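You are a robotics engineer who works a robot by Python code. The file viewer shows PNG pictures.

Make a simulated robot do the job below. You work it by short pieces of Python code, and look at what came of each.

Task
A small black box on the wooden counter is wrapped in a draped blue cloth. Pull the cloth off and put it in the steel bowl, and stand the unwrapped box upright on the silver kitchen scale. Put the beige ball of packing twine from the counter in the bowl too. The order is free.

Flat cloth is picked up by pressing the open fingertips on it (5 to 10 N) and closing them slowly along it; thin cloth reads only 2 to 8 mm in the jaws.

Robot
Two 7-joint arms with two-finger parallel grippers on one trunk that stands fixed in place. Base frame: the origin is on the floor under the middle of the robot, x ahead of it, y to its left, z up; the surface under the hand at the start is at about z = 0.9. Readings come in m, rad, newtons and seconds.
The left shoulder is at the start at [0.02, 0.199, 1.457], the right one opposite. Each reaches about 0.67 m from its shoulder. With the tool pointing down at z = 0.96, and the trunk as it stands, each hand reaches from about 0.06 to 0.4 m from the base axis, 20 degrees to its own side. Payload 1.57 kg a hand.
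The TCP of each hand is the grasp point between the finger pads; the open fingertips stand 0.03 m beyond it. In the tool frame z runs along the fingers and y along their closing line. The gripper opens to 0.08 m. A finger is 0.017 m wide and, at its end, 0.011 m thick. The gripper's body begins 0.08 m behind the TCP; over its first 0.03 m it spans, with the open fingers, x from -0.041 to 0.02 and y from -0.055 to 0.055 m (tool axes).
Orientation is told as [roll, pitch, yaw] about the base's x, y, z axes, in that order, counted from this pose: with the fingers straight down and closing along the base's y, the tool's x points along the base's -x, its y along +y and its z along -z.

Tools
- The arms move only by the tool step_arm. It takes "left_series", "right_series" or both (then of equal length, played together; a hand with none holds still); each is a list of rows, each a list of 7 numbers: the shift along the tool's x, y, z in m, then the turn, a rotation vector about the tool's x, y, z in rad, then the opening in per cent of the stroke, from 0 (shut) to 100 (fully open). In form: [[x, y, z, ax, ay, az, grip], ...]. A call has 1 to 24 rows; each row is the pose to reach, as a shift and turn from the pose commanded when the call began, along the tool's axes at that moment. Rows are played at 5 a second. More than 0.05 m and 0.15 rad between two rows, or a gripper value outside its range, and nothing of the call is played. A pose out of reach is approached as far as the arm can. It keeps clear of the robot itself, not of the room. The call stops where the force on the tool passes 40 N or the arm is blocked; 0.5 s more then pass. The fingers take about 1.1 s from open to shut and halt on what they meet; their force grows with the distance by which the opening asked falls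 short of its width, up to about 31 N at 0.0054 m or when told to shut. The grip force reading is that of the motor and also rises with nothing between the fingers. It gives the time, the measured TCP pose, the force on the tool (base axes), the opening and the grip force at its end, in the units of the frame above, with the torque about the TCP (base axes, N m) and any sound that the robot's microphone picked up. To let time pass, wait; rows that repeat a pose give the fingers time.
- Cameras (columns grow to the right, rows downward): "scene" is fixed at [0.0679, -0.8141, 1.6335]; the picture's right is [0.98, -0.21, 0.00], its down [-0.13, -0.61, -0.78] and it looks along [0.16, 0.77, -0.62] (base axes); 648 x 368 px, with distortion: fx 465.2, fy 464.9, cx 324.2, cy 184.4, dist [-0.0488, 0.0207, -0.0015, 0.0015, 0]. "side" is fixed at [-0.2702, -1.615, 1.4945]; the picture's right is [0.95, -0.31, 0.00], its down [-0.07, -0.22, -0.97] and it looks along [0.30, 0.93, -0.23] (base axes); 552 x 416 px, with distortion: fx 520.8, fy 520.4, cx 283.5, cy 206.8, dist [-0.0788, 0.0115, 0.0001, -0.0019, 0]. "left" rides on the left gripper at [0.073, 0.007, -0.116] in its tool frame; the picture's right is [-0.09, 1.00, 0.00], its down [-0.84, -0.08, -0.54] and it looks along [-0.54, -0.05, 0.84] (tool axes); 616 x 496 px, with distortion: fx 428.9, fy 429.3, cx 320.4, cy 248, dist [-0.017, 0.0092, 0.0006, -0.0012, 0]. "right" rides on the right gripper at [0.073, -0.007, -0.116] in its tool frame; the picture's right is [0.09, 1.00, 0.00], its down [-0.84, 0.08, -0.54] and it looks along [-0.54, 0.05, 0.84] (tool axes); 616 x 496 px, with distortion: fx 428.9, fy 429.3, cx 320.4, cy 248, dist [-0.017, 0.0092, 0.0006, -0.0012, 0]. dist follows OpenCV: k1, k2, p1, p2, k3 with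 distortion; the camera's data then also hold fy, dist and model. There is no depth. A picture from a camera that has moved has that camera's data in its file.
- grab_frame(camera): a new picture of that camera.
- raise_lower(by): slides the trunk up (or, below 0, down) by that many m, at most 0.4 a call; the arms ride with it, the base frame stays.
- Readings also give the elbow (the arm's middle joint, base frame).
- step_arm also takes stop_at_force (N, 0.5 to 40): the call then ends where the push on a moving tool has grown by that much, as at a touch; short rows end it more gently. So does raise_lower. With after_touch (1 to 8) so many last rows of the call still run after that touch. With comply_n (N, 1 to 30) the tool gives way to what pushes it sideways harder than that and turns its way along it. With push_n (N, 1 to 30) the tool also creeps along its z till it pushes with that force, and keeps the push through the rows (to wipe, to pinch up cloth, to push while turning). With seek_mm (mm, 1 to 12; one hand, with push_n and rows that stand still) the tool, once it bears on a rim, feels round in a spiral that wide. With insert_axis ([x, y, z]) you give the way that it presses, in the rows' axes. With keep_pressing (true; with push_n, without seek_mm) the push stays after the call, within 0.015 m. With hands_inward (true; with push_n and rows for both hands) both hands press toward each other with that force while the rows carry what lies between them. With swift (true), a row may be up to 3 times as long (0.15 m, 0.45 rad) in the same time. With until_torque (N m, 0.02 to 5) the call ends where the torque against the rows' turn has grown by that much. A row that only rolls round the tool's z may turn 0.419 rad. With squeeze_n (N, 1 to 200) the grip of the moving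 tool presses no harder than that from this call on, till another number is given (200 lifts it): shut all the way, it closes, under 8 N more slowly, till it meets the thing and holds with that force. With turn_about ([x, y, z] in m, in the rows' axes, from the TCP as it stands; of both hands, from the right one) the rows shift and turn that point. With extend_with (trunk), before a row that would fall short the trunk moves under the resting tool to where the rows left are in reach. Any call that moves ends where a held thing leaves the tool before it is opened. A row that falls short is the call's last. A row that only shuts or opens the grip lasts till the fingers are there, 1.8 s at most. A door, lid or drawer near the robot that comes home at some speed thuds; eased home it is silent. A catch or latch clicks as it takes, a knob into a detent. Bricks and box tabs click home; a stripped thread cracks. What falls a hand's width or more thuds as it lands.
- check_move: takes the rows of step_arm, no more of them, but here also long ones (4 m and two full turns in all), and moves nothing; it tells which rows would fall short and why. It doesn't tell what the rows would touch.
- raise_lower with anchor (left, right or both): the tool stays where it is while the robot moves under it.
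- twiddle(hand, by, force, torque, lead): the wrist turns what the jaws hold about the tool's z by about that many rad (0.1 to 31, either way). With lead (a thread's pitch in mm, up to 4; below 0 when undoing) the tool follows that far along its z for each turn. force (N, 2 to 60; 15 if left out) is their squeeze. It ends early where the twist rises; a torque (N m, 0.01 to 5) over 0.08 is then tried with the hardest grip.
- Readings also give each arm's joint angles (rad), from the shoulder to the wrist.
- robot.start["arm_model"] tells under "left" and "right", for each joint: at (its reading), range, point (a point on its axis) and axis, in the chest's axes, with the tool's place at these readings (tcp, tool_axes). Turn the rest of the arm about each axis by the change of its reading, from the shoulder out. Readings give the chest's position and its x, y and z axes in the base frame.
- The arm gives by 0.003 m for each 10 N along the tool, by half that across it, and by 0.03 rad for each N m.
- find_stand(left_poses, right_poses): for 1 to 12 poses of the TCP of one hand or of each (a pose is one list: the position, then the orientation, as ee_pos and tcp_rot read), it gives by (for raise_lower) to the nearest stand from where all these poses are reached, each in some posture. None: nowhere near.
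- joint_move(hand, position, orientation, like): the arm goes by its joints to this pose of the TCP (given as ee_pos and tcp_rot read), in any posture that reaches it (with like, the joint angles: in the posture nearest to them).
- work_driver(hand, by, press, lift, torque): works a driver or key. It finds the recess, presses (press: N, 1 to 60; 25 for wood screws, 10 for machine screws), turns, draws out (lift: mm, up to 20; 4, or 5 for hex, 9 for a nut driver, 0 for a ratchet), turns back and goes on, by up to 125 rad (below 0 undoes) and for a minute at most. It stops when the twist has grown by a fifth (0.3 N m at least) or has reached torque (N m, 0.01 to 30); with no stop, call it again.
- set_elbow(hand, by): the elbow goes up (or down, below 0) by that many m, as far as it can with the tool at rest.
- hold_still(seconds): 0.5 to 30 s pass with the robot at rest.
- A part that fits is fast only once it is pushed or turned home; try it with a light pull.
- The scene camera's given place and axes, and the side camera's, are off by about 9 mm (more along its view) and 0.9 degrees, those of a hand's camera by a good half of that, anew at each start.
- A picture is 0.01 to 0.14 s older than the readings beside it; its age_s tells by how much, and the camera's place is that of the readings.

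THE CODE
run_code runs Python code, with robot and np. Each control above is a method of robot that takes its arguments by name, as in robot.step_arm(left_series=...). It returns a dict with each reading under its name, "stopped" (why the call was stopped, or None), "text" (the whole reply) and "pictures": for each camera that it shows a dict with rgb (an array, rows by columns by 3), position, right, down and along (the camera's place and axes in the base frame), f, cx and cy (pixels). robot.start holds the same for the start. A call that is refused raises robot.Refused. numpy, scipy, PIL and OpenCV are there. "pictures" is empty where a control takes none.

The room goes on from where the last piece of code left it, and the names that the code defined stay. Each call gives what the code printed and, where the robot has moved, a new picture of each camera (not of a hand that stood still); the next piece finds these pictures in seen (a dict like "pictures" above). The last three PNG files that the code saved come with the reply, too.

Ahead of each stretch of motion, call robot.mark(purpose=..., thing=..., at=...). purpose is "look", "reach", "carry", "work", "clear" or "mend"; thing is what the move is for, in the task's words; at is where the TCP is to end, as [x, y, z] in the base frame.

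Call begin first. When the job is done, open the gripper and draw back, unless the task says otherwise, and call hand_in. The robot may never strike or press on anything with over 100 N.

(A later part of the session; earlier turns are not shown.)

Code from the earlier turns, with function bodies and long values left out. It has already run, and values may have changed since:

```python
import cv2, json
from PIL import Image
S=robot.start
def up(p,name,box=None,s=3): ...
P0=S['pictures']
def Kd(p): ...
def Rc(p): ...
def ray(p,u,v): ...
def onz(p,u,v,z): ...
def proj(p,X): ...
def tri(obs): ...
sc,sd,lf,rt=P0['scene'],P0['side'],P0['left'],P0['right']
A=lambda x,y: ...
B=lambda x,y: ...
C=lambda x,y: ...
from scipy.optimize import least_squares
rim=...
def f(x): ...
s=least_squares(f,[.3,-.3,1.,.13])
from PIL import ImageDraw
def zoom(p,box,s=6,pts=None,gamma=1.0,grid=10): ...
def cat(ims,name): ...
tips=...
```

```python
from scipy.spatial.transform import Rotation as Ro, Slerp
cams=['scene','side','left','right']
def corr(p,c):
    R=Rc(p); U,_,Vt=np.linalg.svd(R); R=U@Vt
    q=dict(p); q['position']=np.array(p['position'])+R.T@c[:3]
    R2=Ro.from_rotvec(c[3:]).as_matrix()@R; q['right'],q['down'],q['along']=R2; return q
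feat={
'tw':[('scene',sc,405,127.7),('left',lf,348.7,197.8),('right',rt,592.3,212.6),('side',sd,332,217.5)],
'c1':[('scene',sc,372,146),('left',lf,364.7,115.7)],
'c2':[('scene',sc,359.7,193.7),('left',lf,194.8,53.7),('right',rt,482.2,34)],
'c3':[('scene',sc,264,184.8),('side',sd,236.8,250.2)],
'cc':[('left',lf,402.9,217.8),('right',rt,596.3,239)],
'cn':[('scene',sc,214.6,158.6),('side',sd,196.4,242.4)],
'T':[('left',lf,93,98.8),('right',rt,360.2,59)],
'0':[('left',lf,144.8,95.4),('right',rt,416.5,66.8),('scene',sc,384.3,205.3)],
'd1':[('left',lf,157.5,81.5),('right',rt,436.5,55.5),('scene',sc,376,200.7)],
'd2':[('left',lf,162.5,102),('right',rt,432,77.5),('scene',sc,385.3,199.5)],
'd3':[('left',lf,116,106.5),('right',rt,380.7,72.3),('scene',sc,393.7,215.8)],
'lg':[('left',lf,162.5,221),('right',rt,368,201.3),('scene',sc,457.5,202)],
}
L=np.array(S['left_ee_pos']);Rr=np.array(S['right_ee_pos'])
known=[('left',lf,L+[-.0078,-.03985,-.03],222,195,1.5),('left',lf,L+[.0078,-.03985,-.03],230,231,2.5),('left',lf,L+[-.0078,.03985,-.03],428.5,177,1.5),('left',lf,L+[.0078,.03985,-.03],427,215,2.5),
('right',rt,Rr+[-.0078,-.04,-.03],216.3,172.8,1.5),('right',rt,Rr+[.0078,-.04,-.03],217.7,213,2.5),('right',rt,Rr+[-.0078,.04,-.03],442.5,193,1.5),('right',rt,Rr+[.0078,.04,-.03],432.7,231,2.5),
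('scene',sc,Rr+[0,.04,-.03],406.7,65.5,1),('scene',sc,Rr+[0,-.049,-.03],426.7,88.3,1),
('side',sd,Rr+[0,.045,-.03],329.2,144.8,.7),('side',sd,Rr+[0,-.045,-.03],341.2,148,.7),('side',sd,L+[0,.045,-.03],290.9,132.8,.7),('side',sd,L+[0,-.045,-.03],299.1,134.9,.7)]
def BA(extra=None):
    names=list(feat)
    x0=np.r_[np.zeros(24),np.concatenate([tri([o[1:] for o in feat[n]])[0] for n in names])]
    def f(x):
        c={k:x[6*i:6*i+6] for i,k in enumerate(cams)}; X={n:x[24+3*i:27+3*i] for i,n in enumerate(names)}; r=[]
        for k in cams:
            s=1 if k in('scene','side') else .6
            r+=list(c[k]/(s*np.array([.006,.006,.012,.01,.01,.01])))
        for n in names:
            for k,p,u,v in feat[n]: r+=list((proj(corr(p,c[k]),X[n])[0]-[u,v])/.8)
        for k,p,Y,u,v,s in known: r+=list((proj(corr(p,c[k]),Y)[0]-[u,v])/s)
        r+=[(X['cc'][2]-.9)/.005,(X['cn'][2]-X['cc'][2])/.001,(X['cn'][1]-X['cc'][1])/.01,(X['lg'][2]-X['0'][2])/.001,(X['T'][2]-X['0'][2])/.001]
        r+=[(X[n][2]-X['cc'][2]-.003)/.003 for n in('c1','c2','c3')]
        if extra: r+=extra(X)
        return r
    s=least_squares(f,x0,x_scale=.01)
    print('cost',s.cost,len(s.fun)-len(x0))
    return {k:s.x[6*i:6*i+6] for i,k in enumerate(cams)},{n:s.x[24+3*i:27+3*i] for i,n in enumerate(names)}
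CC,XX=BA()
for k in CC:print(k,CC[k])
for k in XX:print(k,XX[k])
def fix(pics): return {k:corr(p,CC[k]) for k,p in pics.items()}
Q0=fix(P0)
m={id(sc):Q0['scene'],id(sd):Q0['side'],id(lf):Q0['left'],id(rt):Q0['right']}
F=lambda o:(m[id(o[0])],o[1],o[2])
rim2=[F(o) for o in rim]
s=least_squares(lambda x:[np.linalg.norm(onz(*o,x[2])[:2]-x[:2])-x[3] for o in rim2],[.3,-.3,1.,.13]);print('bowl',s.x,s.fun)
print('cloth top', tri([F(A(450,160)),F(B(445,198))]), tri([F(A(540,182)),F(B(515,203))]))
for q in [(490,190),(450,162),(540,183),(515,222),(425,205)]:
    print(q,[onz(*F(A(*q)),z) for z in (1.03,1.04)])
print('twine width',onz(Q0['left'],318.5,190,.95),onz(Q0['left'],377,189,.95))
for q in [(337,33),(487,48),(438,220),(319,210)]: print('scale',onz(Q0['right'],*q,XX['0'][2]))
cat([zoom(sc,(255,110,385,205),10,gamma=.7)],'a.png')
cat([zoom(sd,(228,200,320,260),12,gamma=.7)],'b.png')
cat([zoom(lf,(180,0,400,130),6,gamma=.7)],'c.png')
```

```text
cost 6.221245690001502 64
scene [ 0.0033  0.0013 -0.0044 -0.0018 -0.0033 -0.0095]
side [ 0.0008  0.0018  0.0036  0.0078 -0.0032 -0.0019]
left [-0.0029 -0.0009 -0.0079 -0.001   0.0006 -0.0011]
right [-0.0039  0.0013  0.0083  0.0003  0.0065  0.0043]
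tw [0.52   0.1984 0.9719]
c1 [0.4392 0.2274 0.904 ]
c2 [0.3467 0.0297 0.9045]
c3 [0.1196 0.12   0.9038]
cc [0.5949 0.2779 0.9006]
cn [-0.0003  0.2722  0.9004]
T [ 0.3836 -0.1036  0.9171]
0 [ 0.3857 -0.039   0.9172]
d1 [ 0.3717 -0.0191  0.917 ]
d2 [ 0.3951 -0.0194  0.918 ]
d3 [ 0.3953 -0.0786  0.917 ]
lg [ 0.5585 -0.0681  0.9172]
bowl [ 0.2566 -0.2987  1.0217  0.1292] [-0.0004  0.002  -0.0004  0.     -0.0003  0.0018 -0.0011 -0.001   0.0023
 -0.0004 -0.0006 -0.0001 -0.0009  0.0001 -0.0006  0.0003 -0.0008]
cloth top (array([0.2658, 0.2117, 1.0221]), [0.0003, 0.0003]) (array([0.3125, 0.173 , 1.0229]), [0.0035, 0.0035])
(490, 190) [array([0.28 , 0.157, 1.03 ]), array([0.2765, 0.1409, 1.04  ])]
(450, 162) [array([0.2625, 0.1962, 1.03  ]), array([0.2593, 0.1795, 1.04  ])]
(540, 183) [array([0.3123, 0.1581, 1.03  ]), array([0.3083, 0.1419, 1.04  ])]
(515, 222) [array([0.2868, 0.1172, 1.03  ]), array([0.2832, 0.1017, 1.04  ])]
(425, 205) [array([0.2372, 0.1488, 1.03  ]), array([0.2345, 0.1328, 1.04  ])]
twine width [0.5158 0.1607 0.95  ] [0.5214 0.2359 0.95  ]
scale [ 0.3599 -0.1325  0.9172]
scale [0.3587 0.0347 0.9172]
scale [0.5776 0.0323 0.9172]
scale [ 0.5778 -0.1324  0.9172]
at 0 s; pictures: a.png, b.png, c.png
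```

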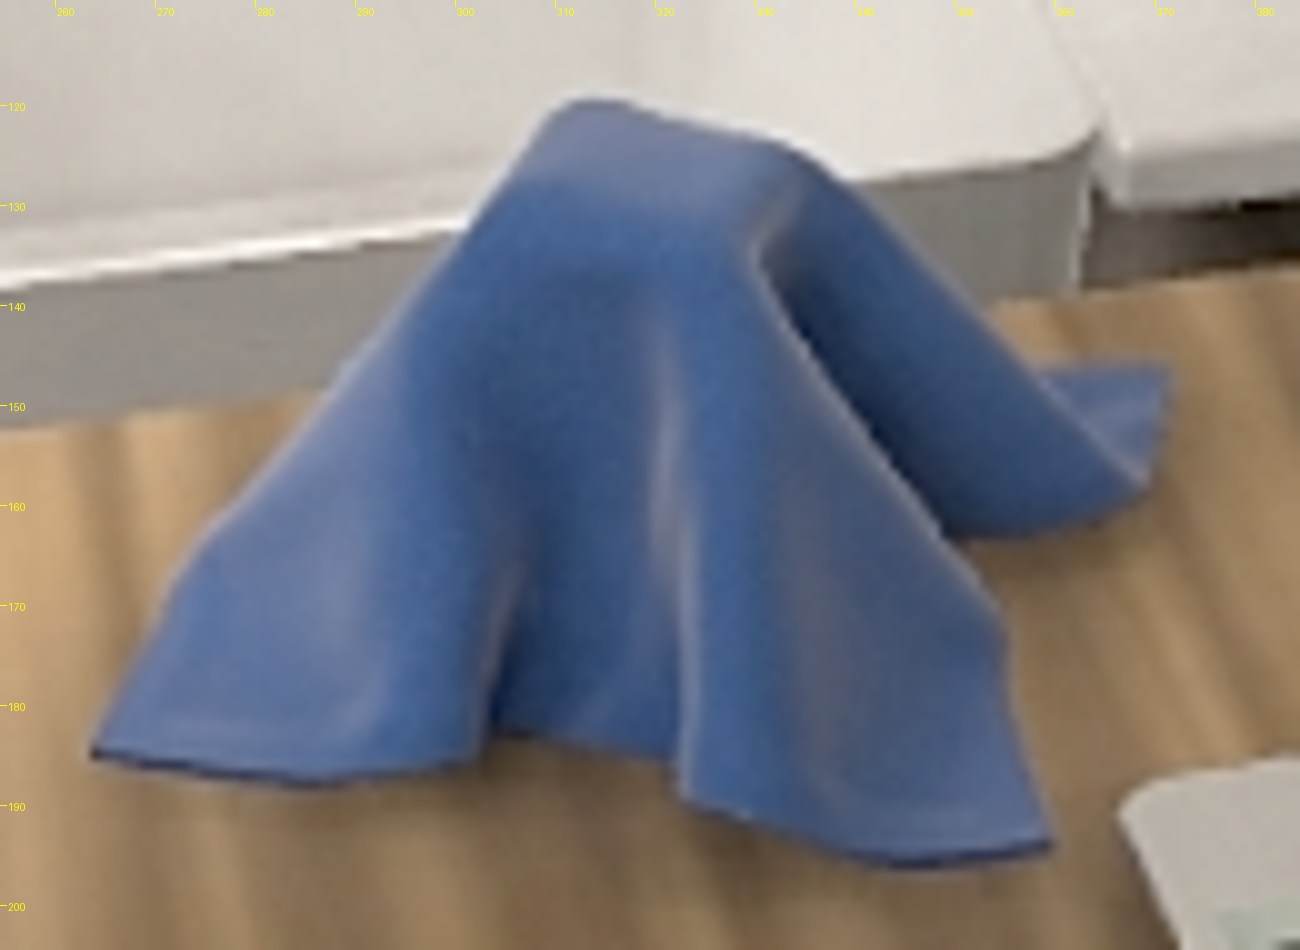

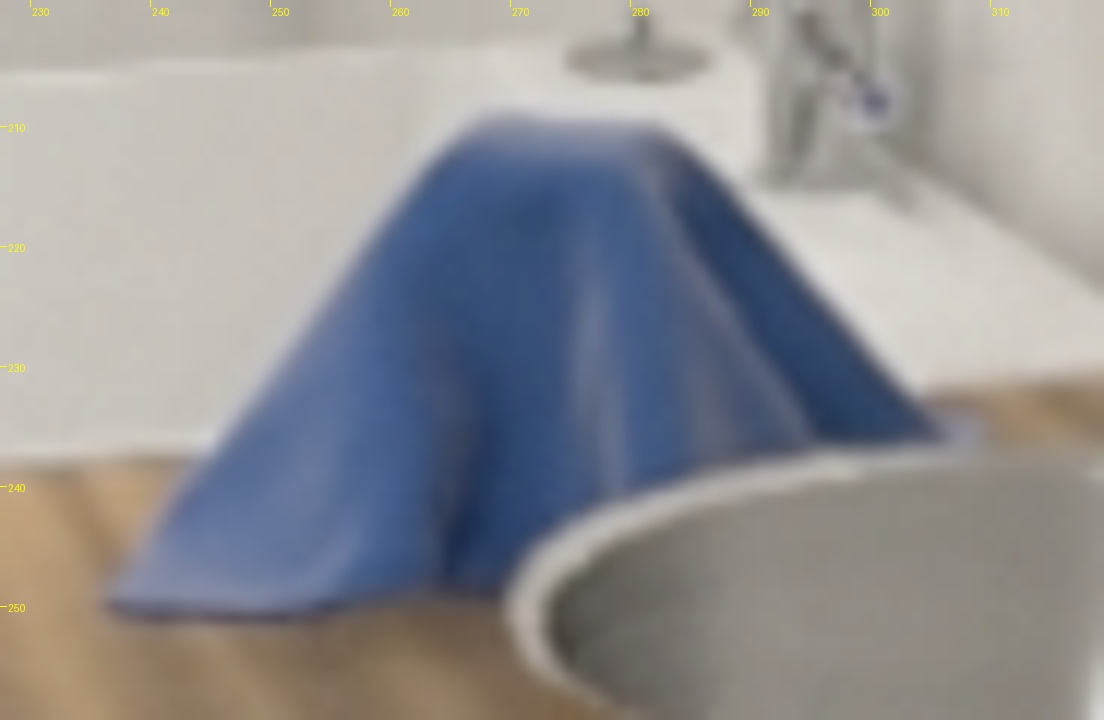

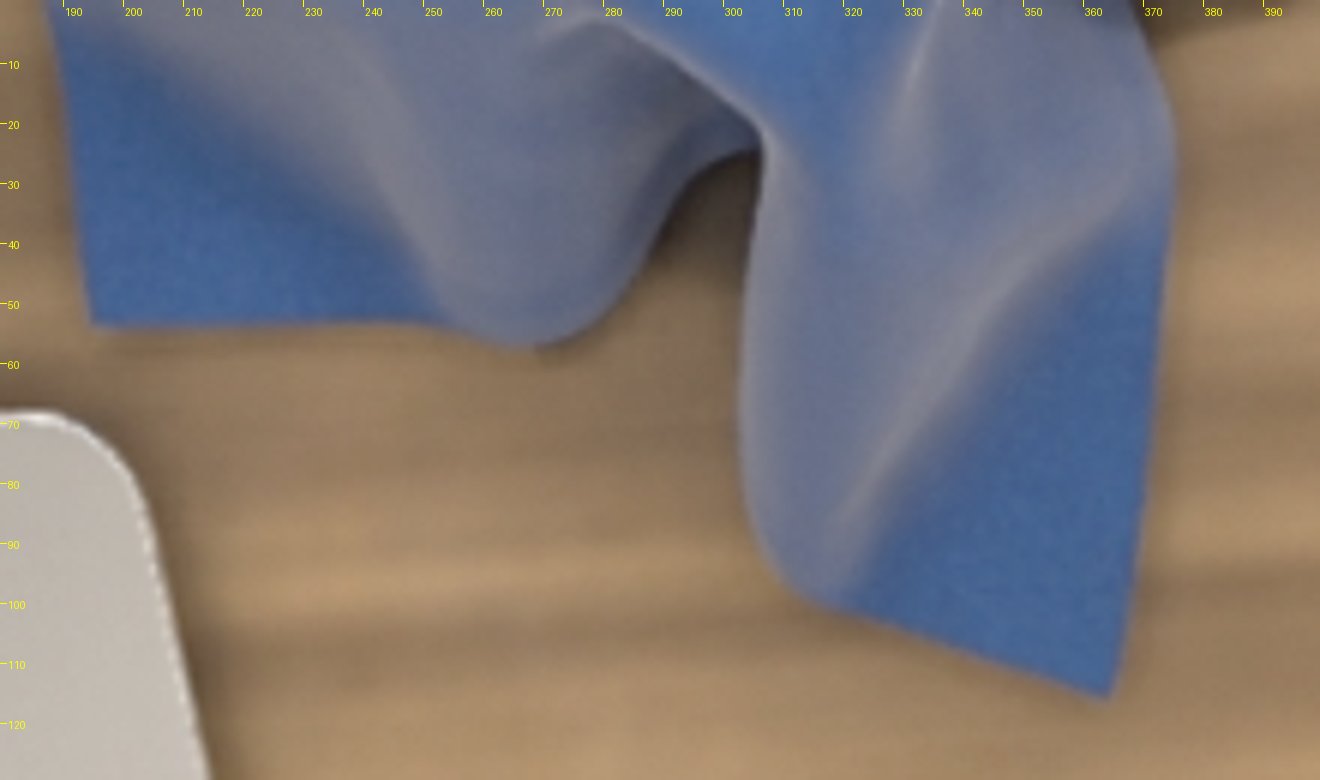

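```python
ch=np.array(S['chest position'])
pts=[ch]+[ch+p for h in('left','right') for p in S['arm_model'][h]['point']]
cat([zoom(Q0['side'],(60,15,380,175),4,pts,gamma=.7,grid=20)],'a.png')
cat([zoom(Q0['scene'],(40,0,470,110),3,pts,gamma=.7,grid=20)],'b.png')
print('body low',tri([(Q0['scene'],240,75),(Q0['side'],236,153)]), tri([(Q0['scene'],285,60),(Q0['side'],262,140)]))
print('bulb',tri([(Q0['scene'],150,40),(Q0['side'],195,135)]))
for q in [(637,335),(500,367)]: print('crate',[onz(Q0['scene'],*q,z) for z in(1.0,1.1,1.15)])
print('crate corner',tri([(Q0['scene'],637,335),(Q0['side'],466,251)]))
print('tap',tri([(Q0['scene'],361,87),(Q0['side'],296,215)]))
import inspect
print([a for a in dir(robot) if not a.startswith('_')])
for name,kw in [('twine25',dict(left_poses=[[.52,.198,.95,0,-.45,0]])),('bowlL',dict(left_poses=[[.26,-.27,.96,-.75,0,0]])),('bowlL2',dict(left_poses=[[.28,-.26,.97,-.7,-.2,0]])),('scaleL',dict(left_poses=[[.47,-.05,1.01,0,-.45,-.6]])),('clothR',dict(right_poses=[[.33,.12,.98,.4,0,0]])),('clothR2',dict(right_poses=[[.21,.16,.98,.5,0,0]]))]:
    print(name,robot.find_stand(**kw)['text'])
```

```text
body low (array([ 0.0909, -0.0259,  1.273 ]), [0.001, 0.001]) (array([ 0.1655, -0.0717,  1.3145]), [0.0019, 0.0019])
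bulb (array([-0.0425, -0.027 ,  1.3426]), [0.0123, 0.0123])
crate [array([ 0.6391, -0.5188,  1.    ]), array([ 0.5496, -0.5661,  1.1   ]), array([ 0.5048, -0.5897,  1.15  ])]
crate [array([ 0.4007, -0.5176,  1.    ]), array([ 0.3487, -0.565 ,  1.1   ]), array([ 0.3227, -0.5888,  1.15  ])]
crate corner (array([ 0.5782, -0.5493,  1.0653]), [0.002, 0.002])
tap (array([0.5341, 0.661 , 0.8671]), [0.0001, 0.0001])
['Refused', 'start']
twine25 by: -0.3
bowlL by: -0.3
bowlL2 by: -0.3
scaleL by: -0.2
clothR by: -0.3
clothR2 by: -0.1
at 0 s; pictures: scene, side, a.png, b.png
```

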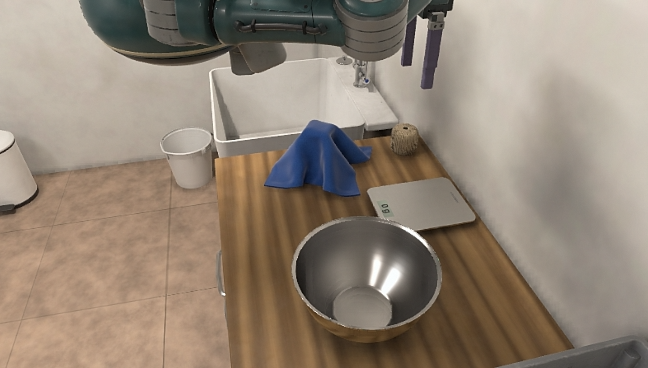

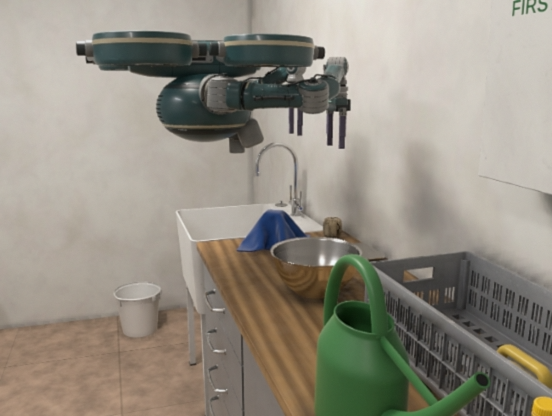

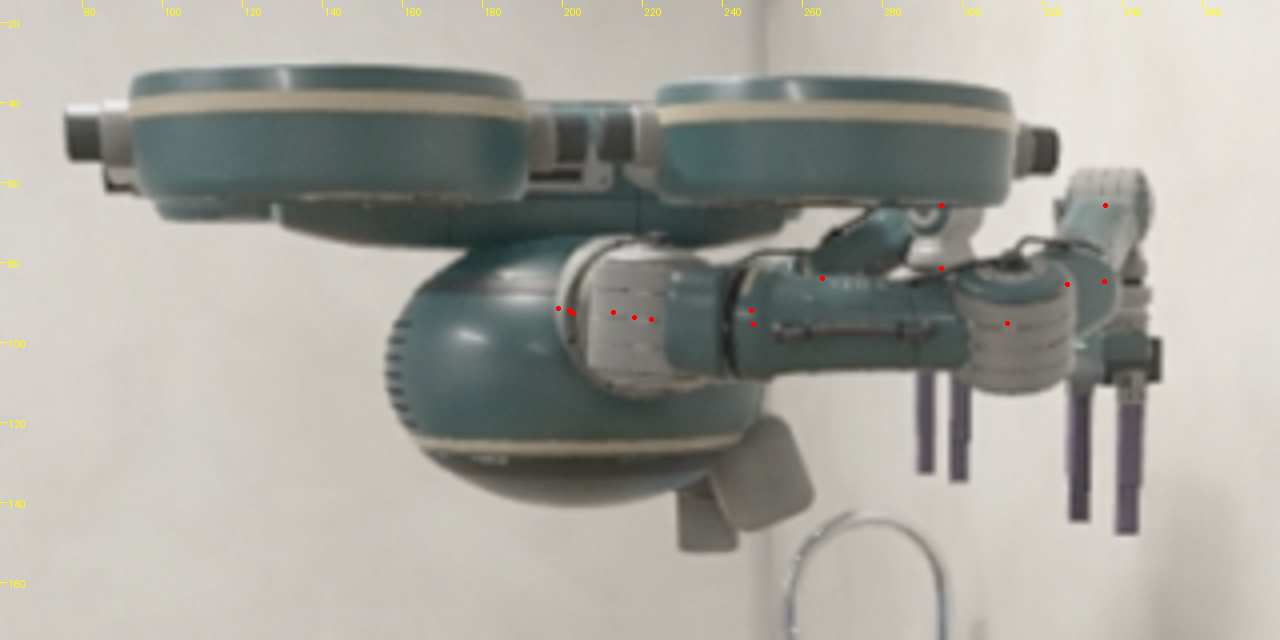

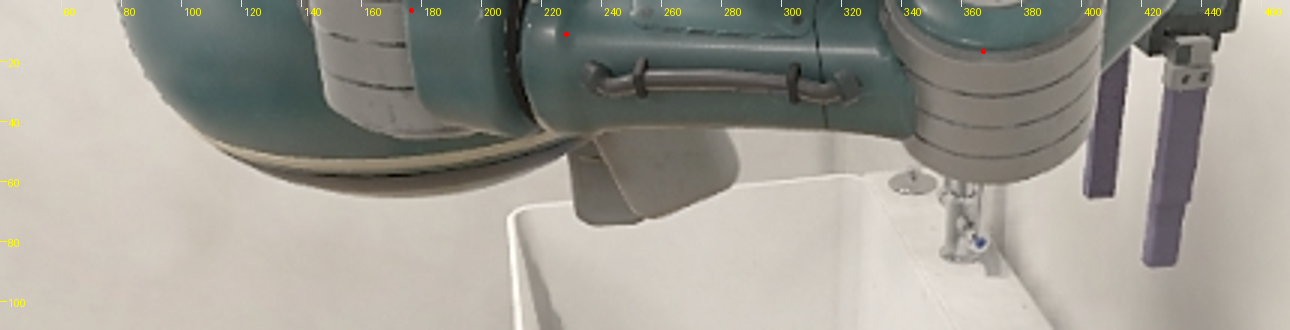

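```python
AM=S['arm_model']
R0=np.diag([-1.,1,-1])
def rpy2R(a): return Ro.from_euler('xyz',a).as_matrix()@R0
def R2rpy(R): return Ro.from_matrix(R@R0).as_euler('xyz')
def ori(yaw,tilt=0,tdir=None):
    "degrees; fingers lean by tilt toward azimuth tdir"
    if tdir is None: tdir=yaw
    a=np.radians(tdir); ax=np.array([np.sin(a),-np.cos(a),0])
    return Ro.from_rotvec(ax*np.radians(tilt)).as_matrix()@Ro.from_euler('z',yaw,degrees=True).as_matrix()@R0
def fk(h,q):
    m=AM[h];R=np.eye(3);t=np.zeros(3);P=[]
    for i in range(7):
        p=np.array(m['point'][i]);a=np.array(m['axis'][i]);a=a/np.linalg.norm(a)
        P.append(R@p+t)
        Ri=Ro.from_rotvec(a*(q[i]-m['at'][i])).as_matrix()
        t=t+R@(p-Ri@p);R=R@Ri
    return R@np.array(m['tcp'])+t,R@np.array(m['tool_axes']).T,np.array(P)
def ik(h,pos,R,cz,q0=None):
    m=AM[h];lo,hi=np.array(m['range']).T
    q0=np.clip(np.array(m['at'] if q0 is None else q0),lo+.021,hi-.021);c=np.array([-.001,0,cz])
    def f(q):
        p,Rq,_=fk(h,q);return np.r_[p+c-pos,.2*Ro.from_matrix(Rq@R.T).as_rotvec(),.002*(q-q0)]
    s=least_squares(f,q0,bounds=(lo+.02,hi-.02));P=fk(h,s.x)[2]+c
    return s.x,round(float(np.linalg.norm(s.fun[:6])),4),P[3],P[5]
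def test(h,seq,q=None):
    for n,p,R,cz in seq:
        q,e,el,w=ik(h,np.array(p),R,cz,q);print(h,n,'err',e,'q',q.round(2),'elb',el.round(3),'wr',w.round(3))
    return q
Rg=ori(-65,25,115)
test('right',[('mid',[.35,-.03,1.15],ori(-32,12,115),1.337),('pre',[.325,.075,1.08],Rg,1.337),('g',[.305,.11,.99],Rg,1.337),('up',[.282,.167,1.15],Rg,1.337),
 ('mid',[.32,-.05,1.36],ori(-50,10,115),1.547),('bowl',[.257,-.3,1.36],ori(-40,0,115),1.547),('bowl',[.257,-.3,1.33],ori(-40,0,115),1.547),('bowl',[.257,-.3,1.0],ori(-40,0,115),1.21),
 ('mid',[.3,-.1,1.1],ori(0,15,55),1.21),('prebox',[.255,.145,1.08],ori(55,25),1.21),('box',[.278,.177,.99],ori(55,25),1.21),('scale',[.47,-.05,1.007],ori(30,25),1.21)])
test('left',[('wait',[.42,.3,1.22],ori(0,20),1.337),('pre',[.46,.198,1.05],ori(0,30),1.21),('tw',[.51,.198,.955],ori(0,30),1.21),('mid',[.37,-.05,1.12],ori(0,35,-50),1.21),('bowl',[.26,-.27,1.1],ori(0,45,-90),1.21),('bowl',[.26,-.275,1.0],ori(0,45,-90),1.21)])
test('left',[('prebox',[.25,.195,1.08],ori(-35,20),1.21),('box',[.278,.177,.99],ori(-35,20),1.21),('scale',[.47,-.05,1.007],ori(-30,20),1.21)])
for q in [(313,120),(334,125),(326,134),(304,129)]: print(onz(Q0['scene'],*q,1.018))
for q in [(323,189),(355,172),(343,196),(303,185),(349,163),(368,158)]: print(q,onz(Q0['scene'],*q,.905))
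# ridge of near fold: intersect with vertical plane through centre and corner
c0=np.array([.279,.175]);d=XX['c2'][:2]-c0;d/=np.linalg.norm(d);print(d)
print(tri([(Q0['scene'],355,172),(Q0['left'],268,57),(Q0['right'],557,54)]))
```

```text
right mid err 0.0 q [ 1.33  0.3  -1.15  1.5  -1.67  1.76 -1.44] elb [ 0.25  -0.247  1.292] wr [ 0.368 -0.07   1.355]
right pre err 0.0 q [ 1.12  0.06 -1.17  1.29 -1.77  1.49 -0.91] elb [ 0.24  -0.189  1.242] wr [ 0.362 -0.006  1.27 ]
right g err 0.0 q [ 0.96 -0.09 -1.29  1.03 -1.89  1.27 -1.02] elb [ 0.217 -0.152  1.208] wr [0.342 0.029 1.18 ]
right up err 0.0 q [ 1.28 -0.27 -1.15  1.15 -1.77  1.55 -0.68] elb [ 0.237 -0.112  1.283] wr [0.319 0.086 1.34 ]
right mid err 0.0 q [ 1.28  0.4  -1.11  1.74 -1.67  1.82 -1.  ] elb [ 0.242 -0.27   1.492] wr [ 0.335 -0.083  1.567]
right bowl err 0.0 q [ 1.2   1.41 -1.06  2.18 -1.54  1.72 -1.68] elb [ 0.081 -0.431  1.537] wr [ 0.257 -0.3    1.57 ]
right bowl err 0.0 q [ 1.13  1.42 -1.12  2.19 -1.62  1.62 -1.69] elb [ 0.078 -0.432  1.531] wr [ 0.257 -0.3    1.54 ]
right bowl err 0.0 q [ 1.14  1.42 -1.11  2.19 -1.6   1.64 -1.69] elb [ 0.078 -0.432  1.196] wr [ 0.257 -0.3    1.21 ]
right mid err 0.0 q [ 1.51  0.72 -1.08  2.11 -1.49  1.74 -1.75] elb [ 0.214 -0.339  1.21 ] wr [ 0.269 -0.145  1.303]
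right prebox err 0.0 q [ 1.62 -0.14 -1.36  1.76 -1.84  1.5  -2.21] elb [ 0.252 -0.14   1.227] wr [0.204 0.072 1.27 ]
right box err 0.0 q [ 1.44 -0.24 -1.58  1.53 -2.02  1.29 -2.3 ] elb [ 0.243 -0.117  1.18 ] wr [0.227 0.104 1.18 ]
right scale err 0.0 q [ 1.47  0.38 -1.46  1.38 -1.88  1.23 -2.65] elb [ 0.25  -0.264  1.189] wr [ 0.393 -0.094  1.197]
left wait err 0.0 q [ 1.43  1.02 -1.04  1.63  1.33 -1.69  0.54] elb [0.165 0.39  1.33 ] wr [0.348 0.3   1.417]
left pre err 0.0 q [ 1.31  0.78 -1.13  1.74  1.02 -1.52  0.86] elb [0.203 0.349 1.173] wr [0.355 0.198 1.232]
left tw err 0.0 q [ 1.18  0.61 -1.22  1.34  0.89 -1.2   0.73] elb [0.216 0.316 1.137] wr [0.405 0.198 1.137]
left mid err 0.0 q [ 1.42  0.24 -1.05  1.81  1.18 -1.56  1.43] elb [0.256 0.234 1.186] wr [0.293 0.042 1.292]
left bowl err 0.0001 q [ 1.38 -0.38 -1.19  1.26  1.26 -1.15  1.54] elb [0.23  0.087 1.178] wr [ 0.26  -0.121  1.249]
left bowl err 0.0 q [ 1.15 -0.36 -1.38  1.2   1.15 -0.95  1.46] elb [0.217 0.09  1.126] wr [ 0.26  -0.127  1.149]
left prebox err 0.0058 q [ 1.37  1.31 -0.96  2.49  1.71 -1.57  0.57] elb [0.102 0.425 1.209] wr [0.199 0.238 1.28 ]
left box err 0.0 q [ 1.1   1.22 -1.18  2.47  1.23 -1.37  0.61] elb [0.117 0.415 1.171] wr [0.219 0.218 1.187]
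left scale err 0.0002 q [ 1.44 -0.12 -1.31  0.82  1.15 -1.36  0.39] elb [0.252 0.144 1.187] wr [ 0.408 -0.014  1.204]
[0.2687 0.2165 1.018 ]
[0.316  0.1796 1.018 ]
[0.2865 0.1422 1.018 ]
[0.2376 0.1779 1.018 ]
(323, 189) [0.2617 0.0682 0.905 ]
(355, 172) [0.3588 0.1188 0.905 ]
(343, 196) [0.3036 0.0303 0.905 ]
(303, 185) [0.2158 0.0953 0.905 ]
(349, 163) [0.354  0.1615 0.905 ]
(368, 158) [0.4106 0.1724 0.905 ]
[ 0.4226 -0.9063]
(array([0.3581, 0.1169, 0.9082]), [0.0014, 0.0011, 0.0021])
at 0 s; pictures: none, as the robot has not moved
```

```python
from scipy.interpolate import PchipInterpolator, CubicSpline
cmd={h:[np.array(S[h+'_ee_pos'],float),rpy2R(S[h+'_tcp_rot']),100.] for h in('left','right')}
last=S
def sync(r,hs=('left','right')):
    for h in hs: cmd[h][0]=np.array(r[h+'_ee_pos'],float);cmd[h][1]=rpy2R(r[h+'_tcp_rot'])
def curve(h,wps):
    p0,Ra,g0=cmd[h]
    W=[np.r_[p0,0,0,0,g0]]
    for p,R,g in wps:
        W.append(np.r_[p,Ro.from_matrix(Ra.T@R).as_rotvec() if R is not None else W[-1][3:6],W[-1][6] if g is None else g])
    W=np.array(W);D=np.diff(W,axis=0)
    ds=np.maximum(np.maximum(np.linalg.norm(D[:,:3],axis=1),np.linalg.norm(D[:,3:6],axis=1)/3),1e-4)
    s=np.r_[0,np.cumsum(ds)]
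    return PchipInterpolator(s/s[-1],W),s[-1]
def ease(n):
    k=min(3,max(1,n//3));w=np.array([min(1,(i+1)/(k+1),(n-i)/(k+1)) for i in range(n)]);return np.cumsum(w)/w.sum()
def mkrows(plan,step=.035,n=None):
    cv={h:curve(h,w) for h,w in plan.items()}
    def build(n):
        out={};ok=True
        for h,(f,Ln) in cv.items():
            V=f(np.clip(ease(n),0,1));V[:,:3]=(V[:,:3]-cmd[h][0])@cmd[h][1];V[:,6]=np.clip(V[:,6],0,100)
            D=np.diff(np.vstack([np.zeros(7),V]),axis=0)
            if np.linalg.norm(D[:,:3],axis=1).max()>step or np.linalg.norm(D[:,3:6],axis=1).max()>min(.145,step*3.6): ok=False
            out[h+'_series']=V.tolist()
        return out,ok
    if n: return build(n)[0]
    for n in range(2,25):
        out,ok=build(n)
        if ok:break
    return out
def show(r,hs=('left','right')):
    print('t',r['t'],'stopped',r['stopped'],'chest',r.get('chest position'))
    for h in hs:
        print(h,'pos',r[h+'_ee_pos'],'cmd',cmd[h][0],'roterr',round(Ro.from_matrix(rpy2R(r[h+'_tcp_rot'])@cmd[h][1].T).magnitude(),3),'F',r[h+'_contact_force'],'w',r[h+'_grip_width'],'gf',r[h+'_grasp_force'],'q',r[h+'_joint angles'],'elb',r[h+'_elbow'])
    for l in r['text'].split('\n'):
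        if not l.startswith(('left_','right_','t:','chest','trunk')): print('  >',l)
def chk(plan,step=.035,n=None):
    rows=mkrows(plan,step,n);print(len(list(rows.values())[0]),'rows:',robot.check_move(**rows)['text'])
def go(plan,step=.035,n=None,**kw):
    global last
    rows=mkrows(plan,step,n);r=robot.step_arm(**rows,**kw);last=r
    for h in plan:
        v=np.array(rows[h+'_series'][-1]);p,R,g=cmd[h]
        cmd[h]=[p+R@v[:3],R@Ro.from_rotvec(v[3:6]).as_matrix(),v[6]]
    show(r,list(plan))
    for h in plan:
        if r['stopped'] or np.linalg.norm(cmd[h][0]-r[h+'_ee_pos'])>.006: sync(r,[h]);print('synced',h)
    return r
def trunk(by,**kw):
    global last
    z0=last['chest position'][2];r=robot.raise_lower(by=by,**kw);last=r
    for h in cmd:
        if kw.get('anchor') not in (h,'both'): cmd[h][0]=cmd[h][0]+[0,0,by]
    show(r)
    for h in cmd:
        if r['stopped'] or np.linalg.norm(cmd[h][0]-r[h+'_ee_pos'])>.006: sync(r,[h]);print('synced',h)
    return r
pre=np.array([.325,.075,1.085])
robot.mark(purpose='reach',thing='blue cloth',at=pre.tolist())
trunk(-.12)
plan={'right':[(pre,Rg,100)],'left':[([.43,.29,1.2],ori(0,25),100)]}
chk(plan)
```

```text
t 2.0 stopped None chest [0.0003, -0.0012, 1.336]
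left pos [0.36, 0.1805, 1.2135] cmd [0.358  0.1796 1.2142] roterr 0.0 F [-0.1, 0.3, 0.1] w 0.0797 gf 0.1 q [1.492, 0.667, -1.087, 1.644, 1.536, -2.009, 0.955] elb [0.2235, 0.3278, 1.3341]
right pos [0.3748, -0.1437, 1.2067] cmd [ 0.3761 -0.1448  1.2062] roterr 0.002 F [0.0, -0.2, -0.1] w 0.08 gf 0.0 q [1.52, 0.534, -1.157, 1.531, -1.634, 1.955, -2.166] elb [0.2401, -0.301, 1.3332]
13 rows: every row is in reach
at 2 s; pictures: scene, right, left, side
```

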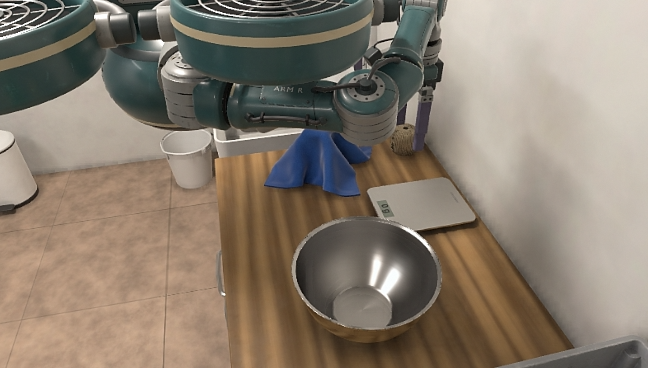

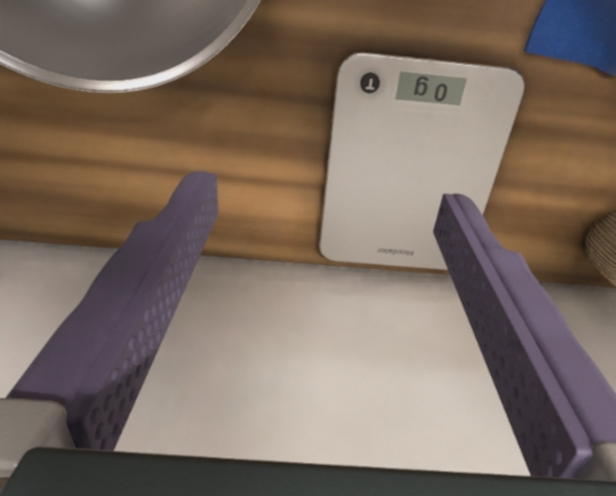

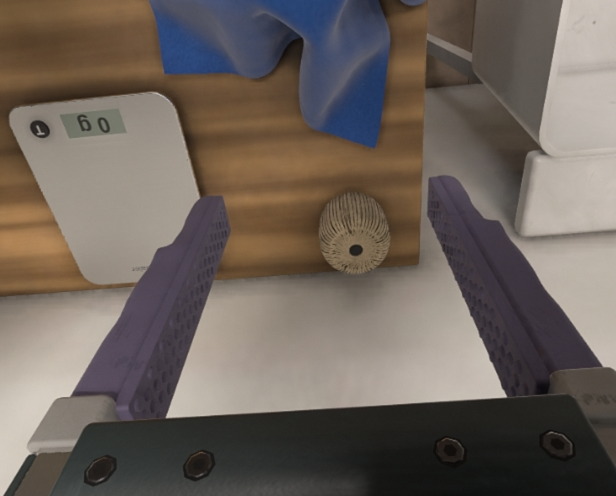

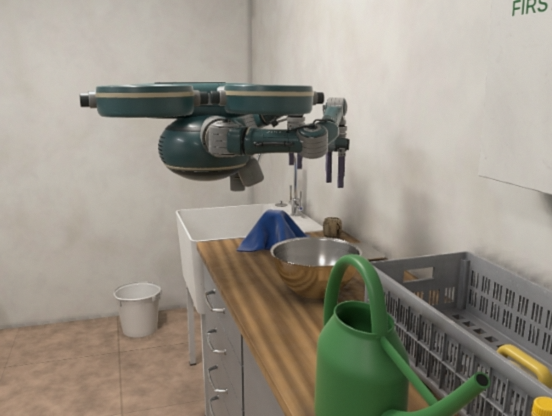

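```python
P1=dict(seen);Q1=fix(P1)
print(proj(Q1['left'],XX['tw']),proj(Q1['left'],XX['T']),proj(Q1['right'],XX['T']))
r=go(plan)
print(list(r['pictures']))
```

```text
[[354.8714 249.3944]] [[ 38.8988 128.3353]] [[370.7502  78.9889]]
t 5.1 stopped None chest [-0.0001, 0.0005, 1.3376]
right pos [0.3253, 0.0746, 1.0854] cmd [0.325 0.075 1.085] roterr 0.007 F [-0.5, -0.4, 0.8] w 0.08 gf 0.1 q [1.283, 0.099, -1.41, 1.293, -1.55, 1.332, -0.88] elb [0.2503, -0.1973, 1.2725]
left pos [0.433, 0.2901, 1.1999] cmd [0.43 0.29 1.2 ] roterr 0.006 F [0.8, -0.3, -0.1] w 0.0797 gf 0.1 q [1.363, 1.051, -1.08, 1.719, 1.262, -1.527, 0.599] elb [0.1622, 0.3955, 1.3192]
  > left joints allow a turn about the tool's z of: [3.491, -2.443]
  > right joints allow a turn about the tool's z of: [3.84, -2.094]
[]
at 5 s; pictures: scene, right, left, side
```

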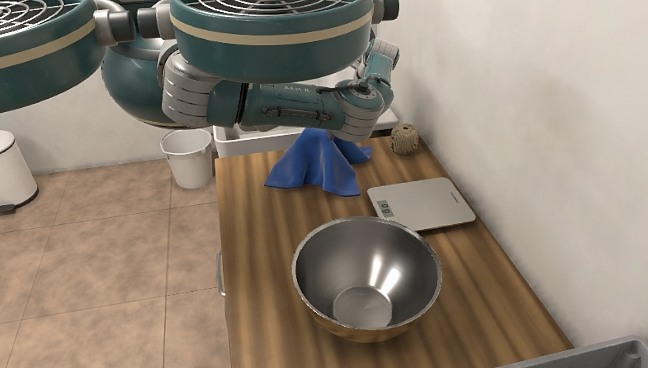

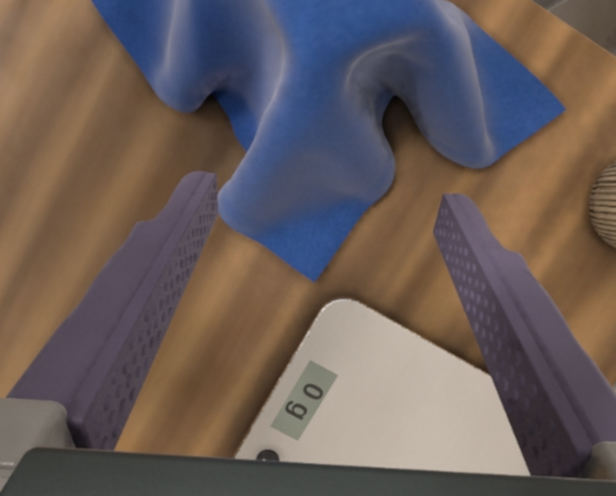

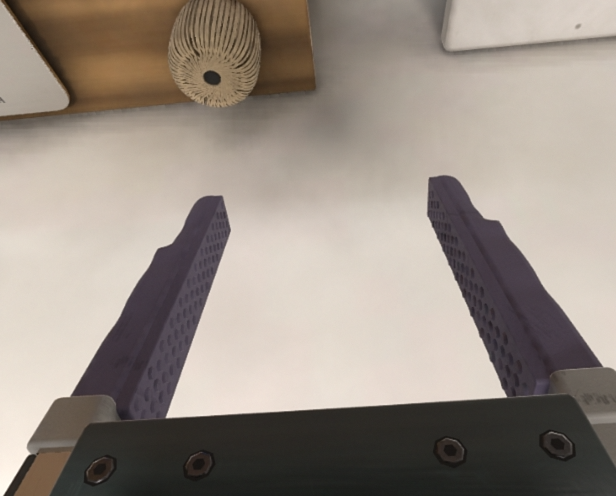

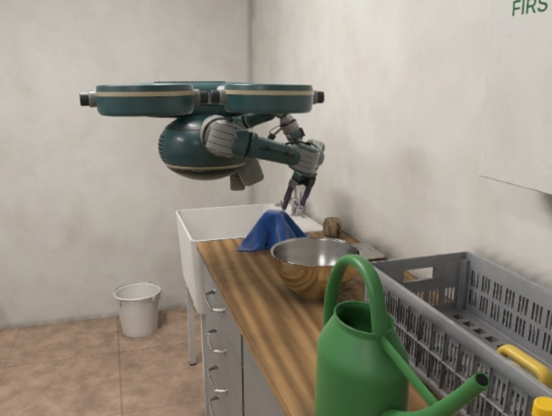

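```python
P2=dict(seen);Q2=fix(P2)
print(proj(Q2['right'],[XX['c1'],XX['c2'],XX['0'],XX['d1']]),proj(Q2['left'],[XX['tw'],XX['cc']]))
boxtop=[onz(Q0['scene'],*q,1.018) for q in [(313,120),(334,125),(326,134),(304,129)]]
tipc=np.array([.300,.118,.955])
ty=Rg[:,1];tz=Rg[:,2]
pts=boxtop+[tipc+ty*s-tz*k for s in(-.04,-.02,0,.02,.04) for k in(0,.03)]
zoom(Q2['right'],(120,0,520,300),3,pts,gamma=.7,grid=20).save('a.png')
zoom(Q0['scene'],(255,110,385,205),9,pts,gamma=.7).save('b.png')
zoom(Q1['left'],(140,0,440,160),4,pts,gamma=.7,grid=20).save('c.png')
for q in [(350,80),(284,65),(284,35),(375,45),(390,150),(255,150)]:
    print(q,[onz(Q2['right'],*q,z) for z in(1.0,.98,.96)])
# right silhouette of the near fold in scene
for q in [(330.5,136),(337,147),(345,158)]:
    o,r_=ray(Q0['scene'],*q); 
    for y in(.14,.125,.11):
        X=o+r_*(y-o[1])/r_[1];print(q,X,proj(Q2['right'],X))
```

```text
[[567.99   104.6164]
 [315.7898 278.4374]
 [315.0578 388.3878]
 [312.1212 356.5978]] [[208.2431  74.2138]
 [313.3848  86.0472]]
(350, 80) [array([0.3008, 0.1381, 1.    ]), array([0.3001, 0.1431, 0.98  ]), array([0.2994, 0.1482, 0.96  ])]
(284, 65) [array([0.2705, 0.128 , 1.    ]), array([0.2669, 0.1322, 0.98  ]), array([0.2634, 0.1363, 0.96  ])]
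(284, 35) [array([0.2639, 0.1397, 1.    ]), array([0.2597, 0.1449, 0.98  ]), array([0.2555, 0.1502, 0.96  ])]
(375, 45) [array([0.3029, 0.1578, 1.    ]), array([0.3024, 0.1647, 0.98  ]), array([0.3019, 0.1716, 0.96  ])]
(390, 150) [array([0.3343, 0.1199, 1.    ]), array([0.3367, 0.1232, 0.98  ]), array([0.3392, 0.1266, 0.96  ])]
(255, 150) [array([0.2778, 0.0868, 1.    ]), array([0.2749, 0.087 , 0.98  ]), array([0.272 , 0.0873, 0.96  ])]
(330.5, 136) [0.2975 0.14   1.0119] [[348.392   65.6231]]
(330.5, 136) [0.2939 0.125  1.0217] [[325.5579  86.3843]]
(330.5, 136) [0.2904 0.11   1.0314] [[300.4851 109.201 ]]
(337, 147) [0.3146 0.14   0.9764] [[369.7538 101.3675]]
(337, 147) [0.3108 0.125  0.9868] [[351.2194 119.6142]]
(337, 147) [0.307  0.11   0.9971] [[331.0704 139.4589]]
(345, 158) [0.3365 0.14   0.9388] [[391.084  131.7193]]
(345, 158) [0.3324 0.125  0.9497] [[375.7895 147.8807]]
(345, 158) [0.3282 0.11   0.9606] [[359.2891 165.3181]]
at 5 s; pictures: a.png, b.png, c.png
```

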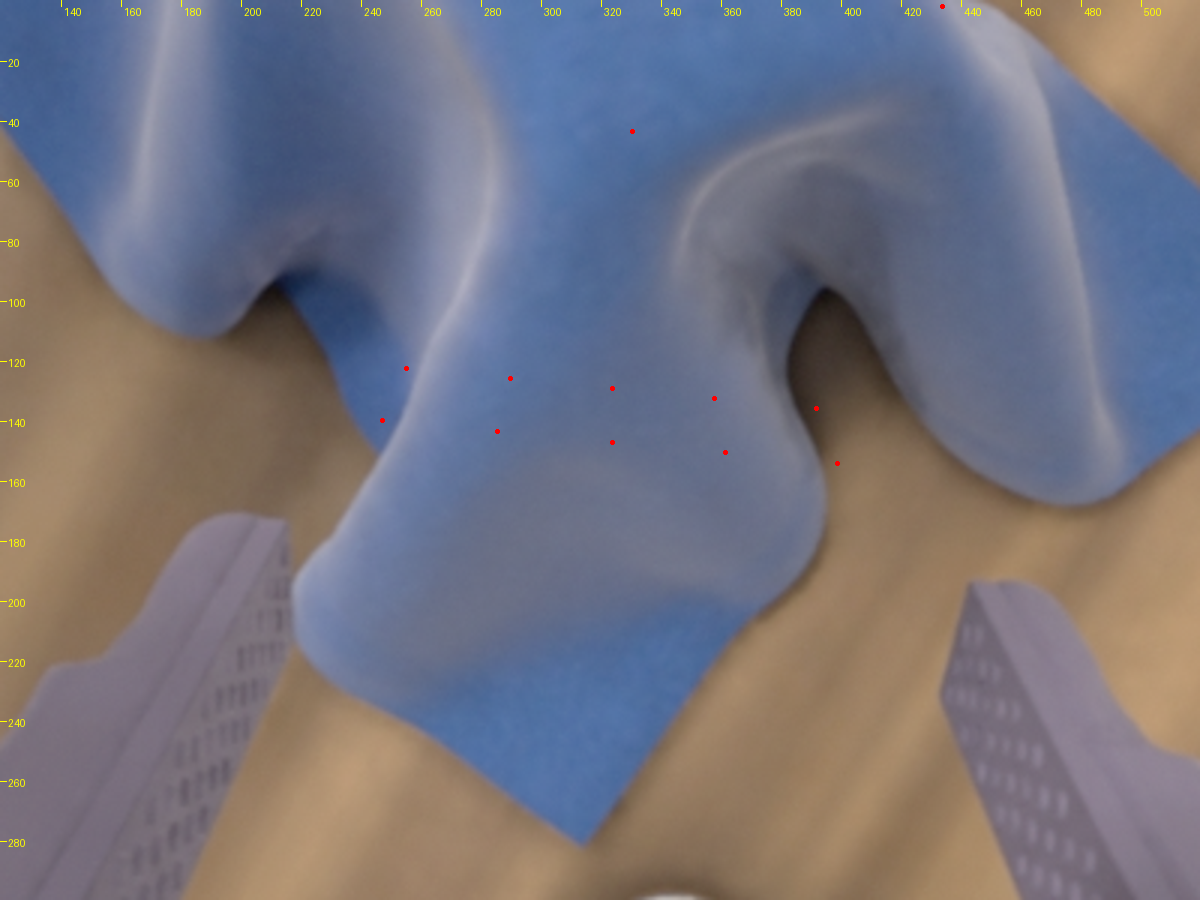

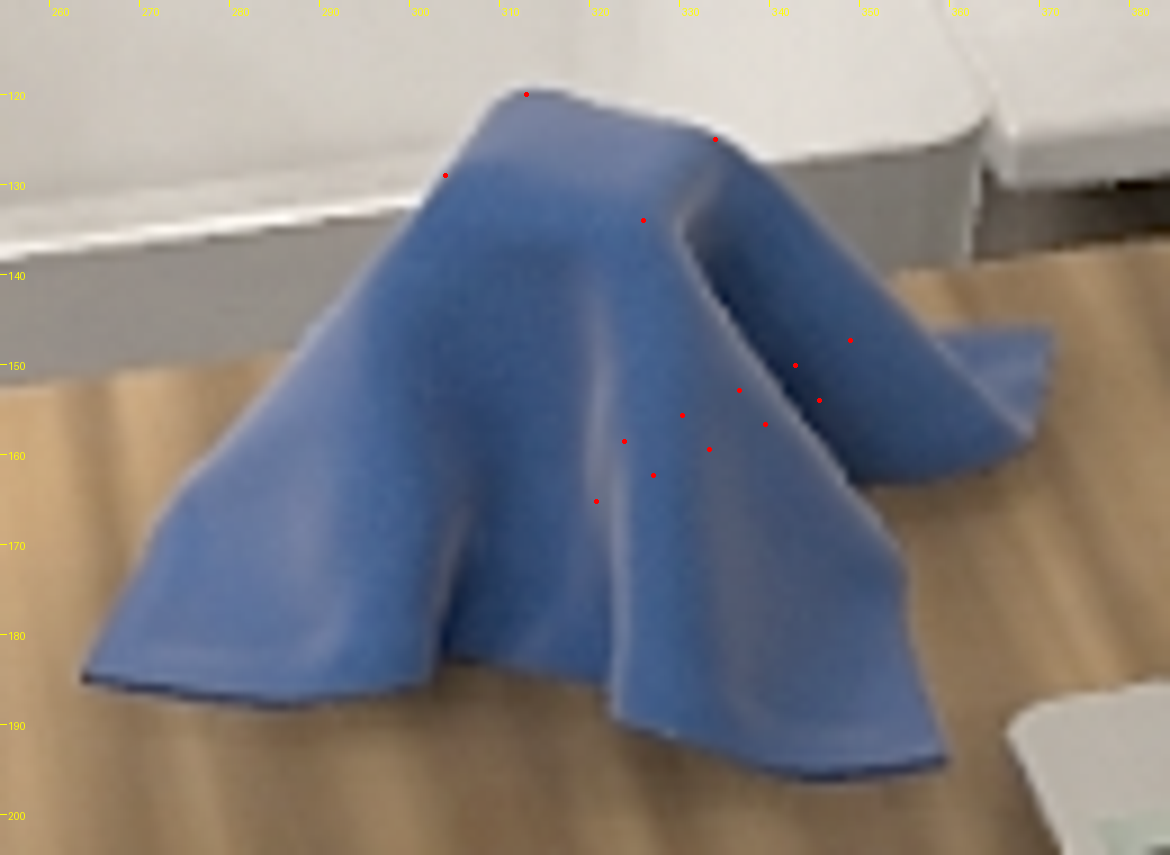

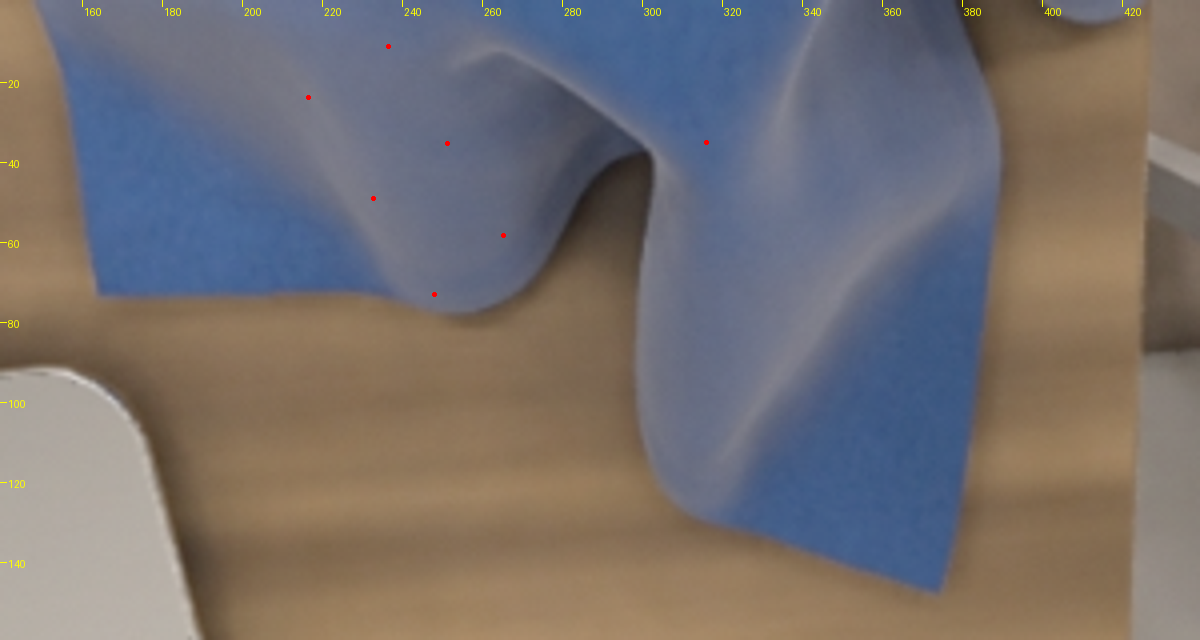

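```python
tipc=np.array([.296,.120,.952]);G=tipc-.03*Rg[:,2]
robot.mark(purpose='reach',thing='blue cloth',at=G.tolist())
r=go({'right':[(G,Rg,100)]},step=.025)
im=robot.grab_frame(camera='right')['pictures']['right'];Image.fromarray(im['rgb']).save('a.png')
if not r['stopped']:
    r=robot.step_arm(right_series=[[0,0,0,0,0,0,g] for g in(80,60,45,30,15,0)]);last=r;cmd['right'][2]=0;show(r,['right'])
```

```text
t 7.0 stopped None chest [-0.0001, 0.0005, 1.3376]
right pos [0.301, 0.1087, 0.9796] cmd [0.3014 0.1085 0.9792] roterr 0.007 F [0.1, -0.7, -1.3] w 0.08 gf 0.1 q [1.065, -0.073, -1.538, 1.028, -1.677, 1.115, -0.993] elb [0.2285, -0.153, 1.2273]
  > right joints allow a turn about the tool's z of: [4.014, -1.92]
t 11.6 stopped None chest [-0.0001, 0.0005, 1.3376]
right pos [0.3013, 0.1091, 0.98] cmd [0.3014 0.1085 0.9792] roterr 0.006 F [0.4, 0.7, 0.5] w 0.0049 gf 31.5 q [1.065, -0.072, -1.538, 1.033, -1.679, 1.112, -0.979] elb [0.2264, -0.1552, 1.2246]
  > right joints allow a turn about the tool's z of: [4.014, -1.92]
at 12 s; pictures: scene, right, side, a.png
```

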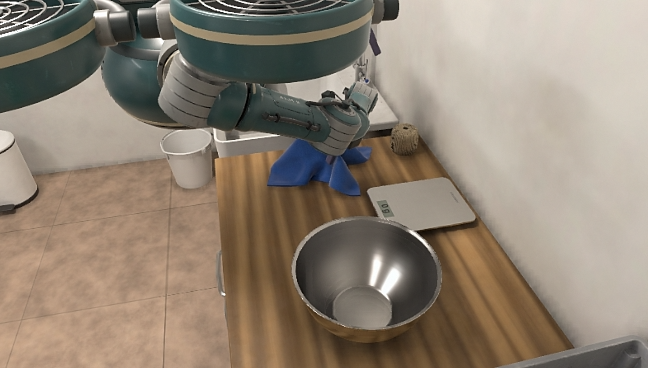

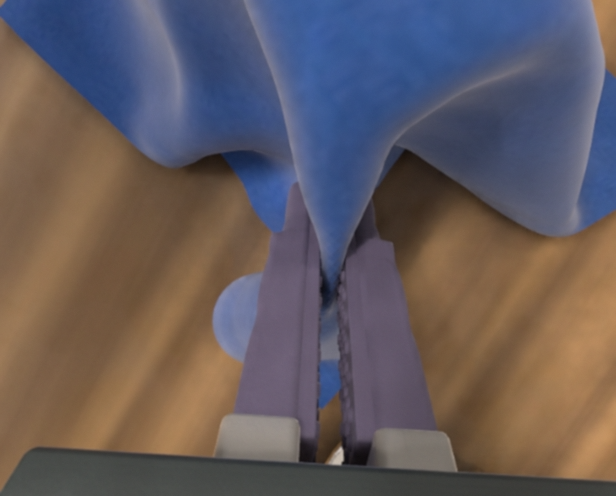

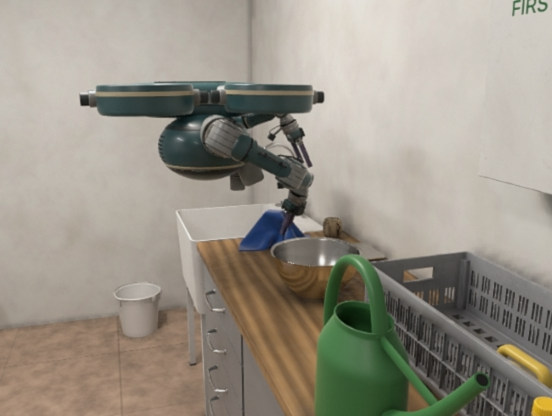

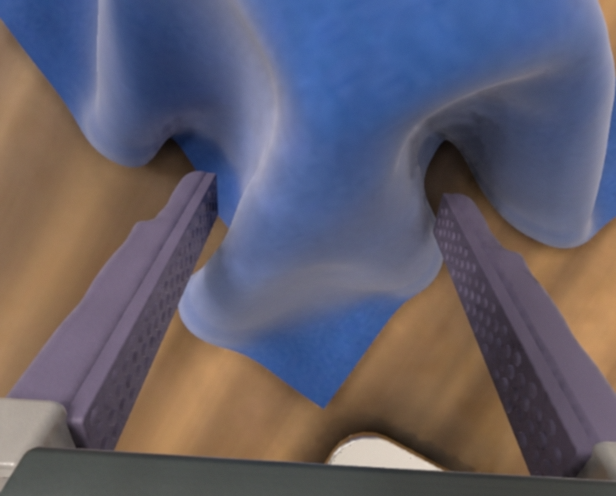

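```python
off=-.03*Rg[:,2]
plan={'right':[(np.array(p)+off,Rg,0) for p in([.296,.121,1.035],[.289,.142,1.09],[.279,.172,1.15])]}
chk(plan,step=.016)
robot.mark(purpose='work',thing='blue cloth',at=(np.array([.279,.172,1.15])+off).tolist())
r=go(plan,step=.016)
zoom(robot.grab_frame(camera='side')['pictures']['side'],(200,100,380,280),5,gamma=.8).save('a.png')
```

```text
17 rows: every row is in reach
t 15.5 stopped None chest [-0.0001, 0.0005, 1.3376]
right pos [0.2844, 0.159, 1.176] cmd [0.2844 0.1605 1.1772] roterr 0.004 F [0.0, 0.3, -1.2] w 0.0049 gf 30.9 q [1.487, -0.202, -1.325, 1.178, -1.489, 1.433, -0.641] elb [0.2492, -0.127, 1.3252]
  > right joints allow a turn about the tool's z of: [3.665, -2.269]
at 16 s; pictures: scene, right, side, a.png
```

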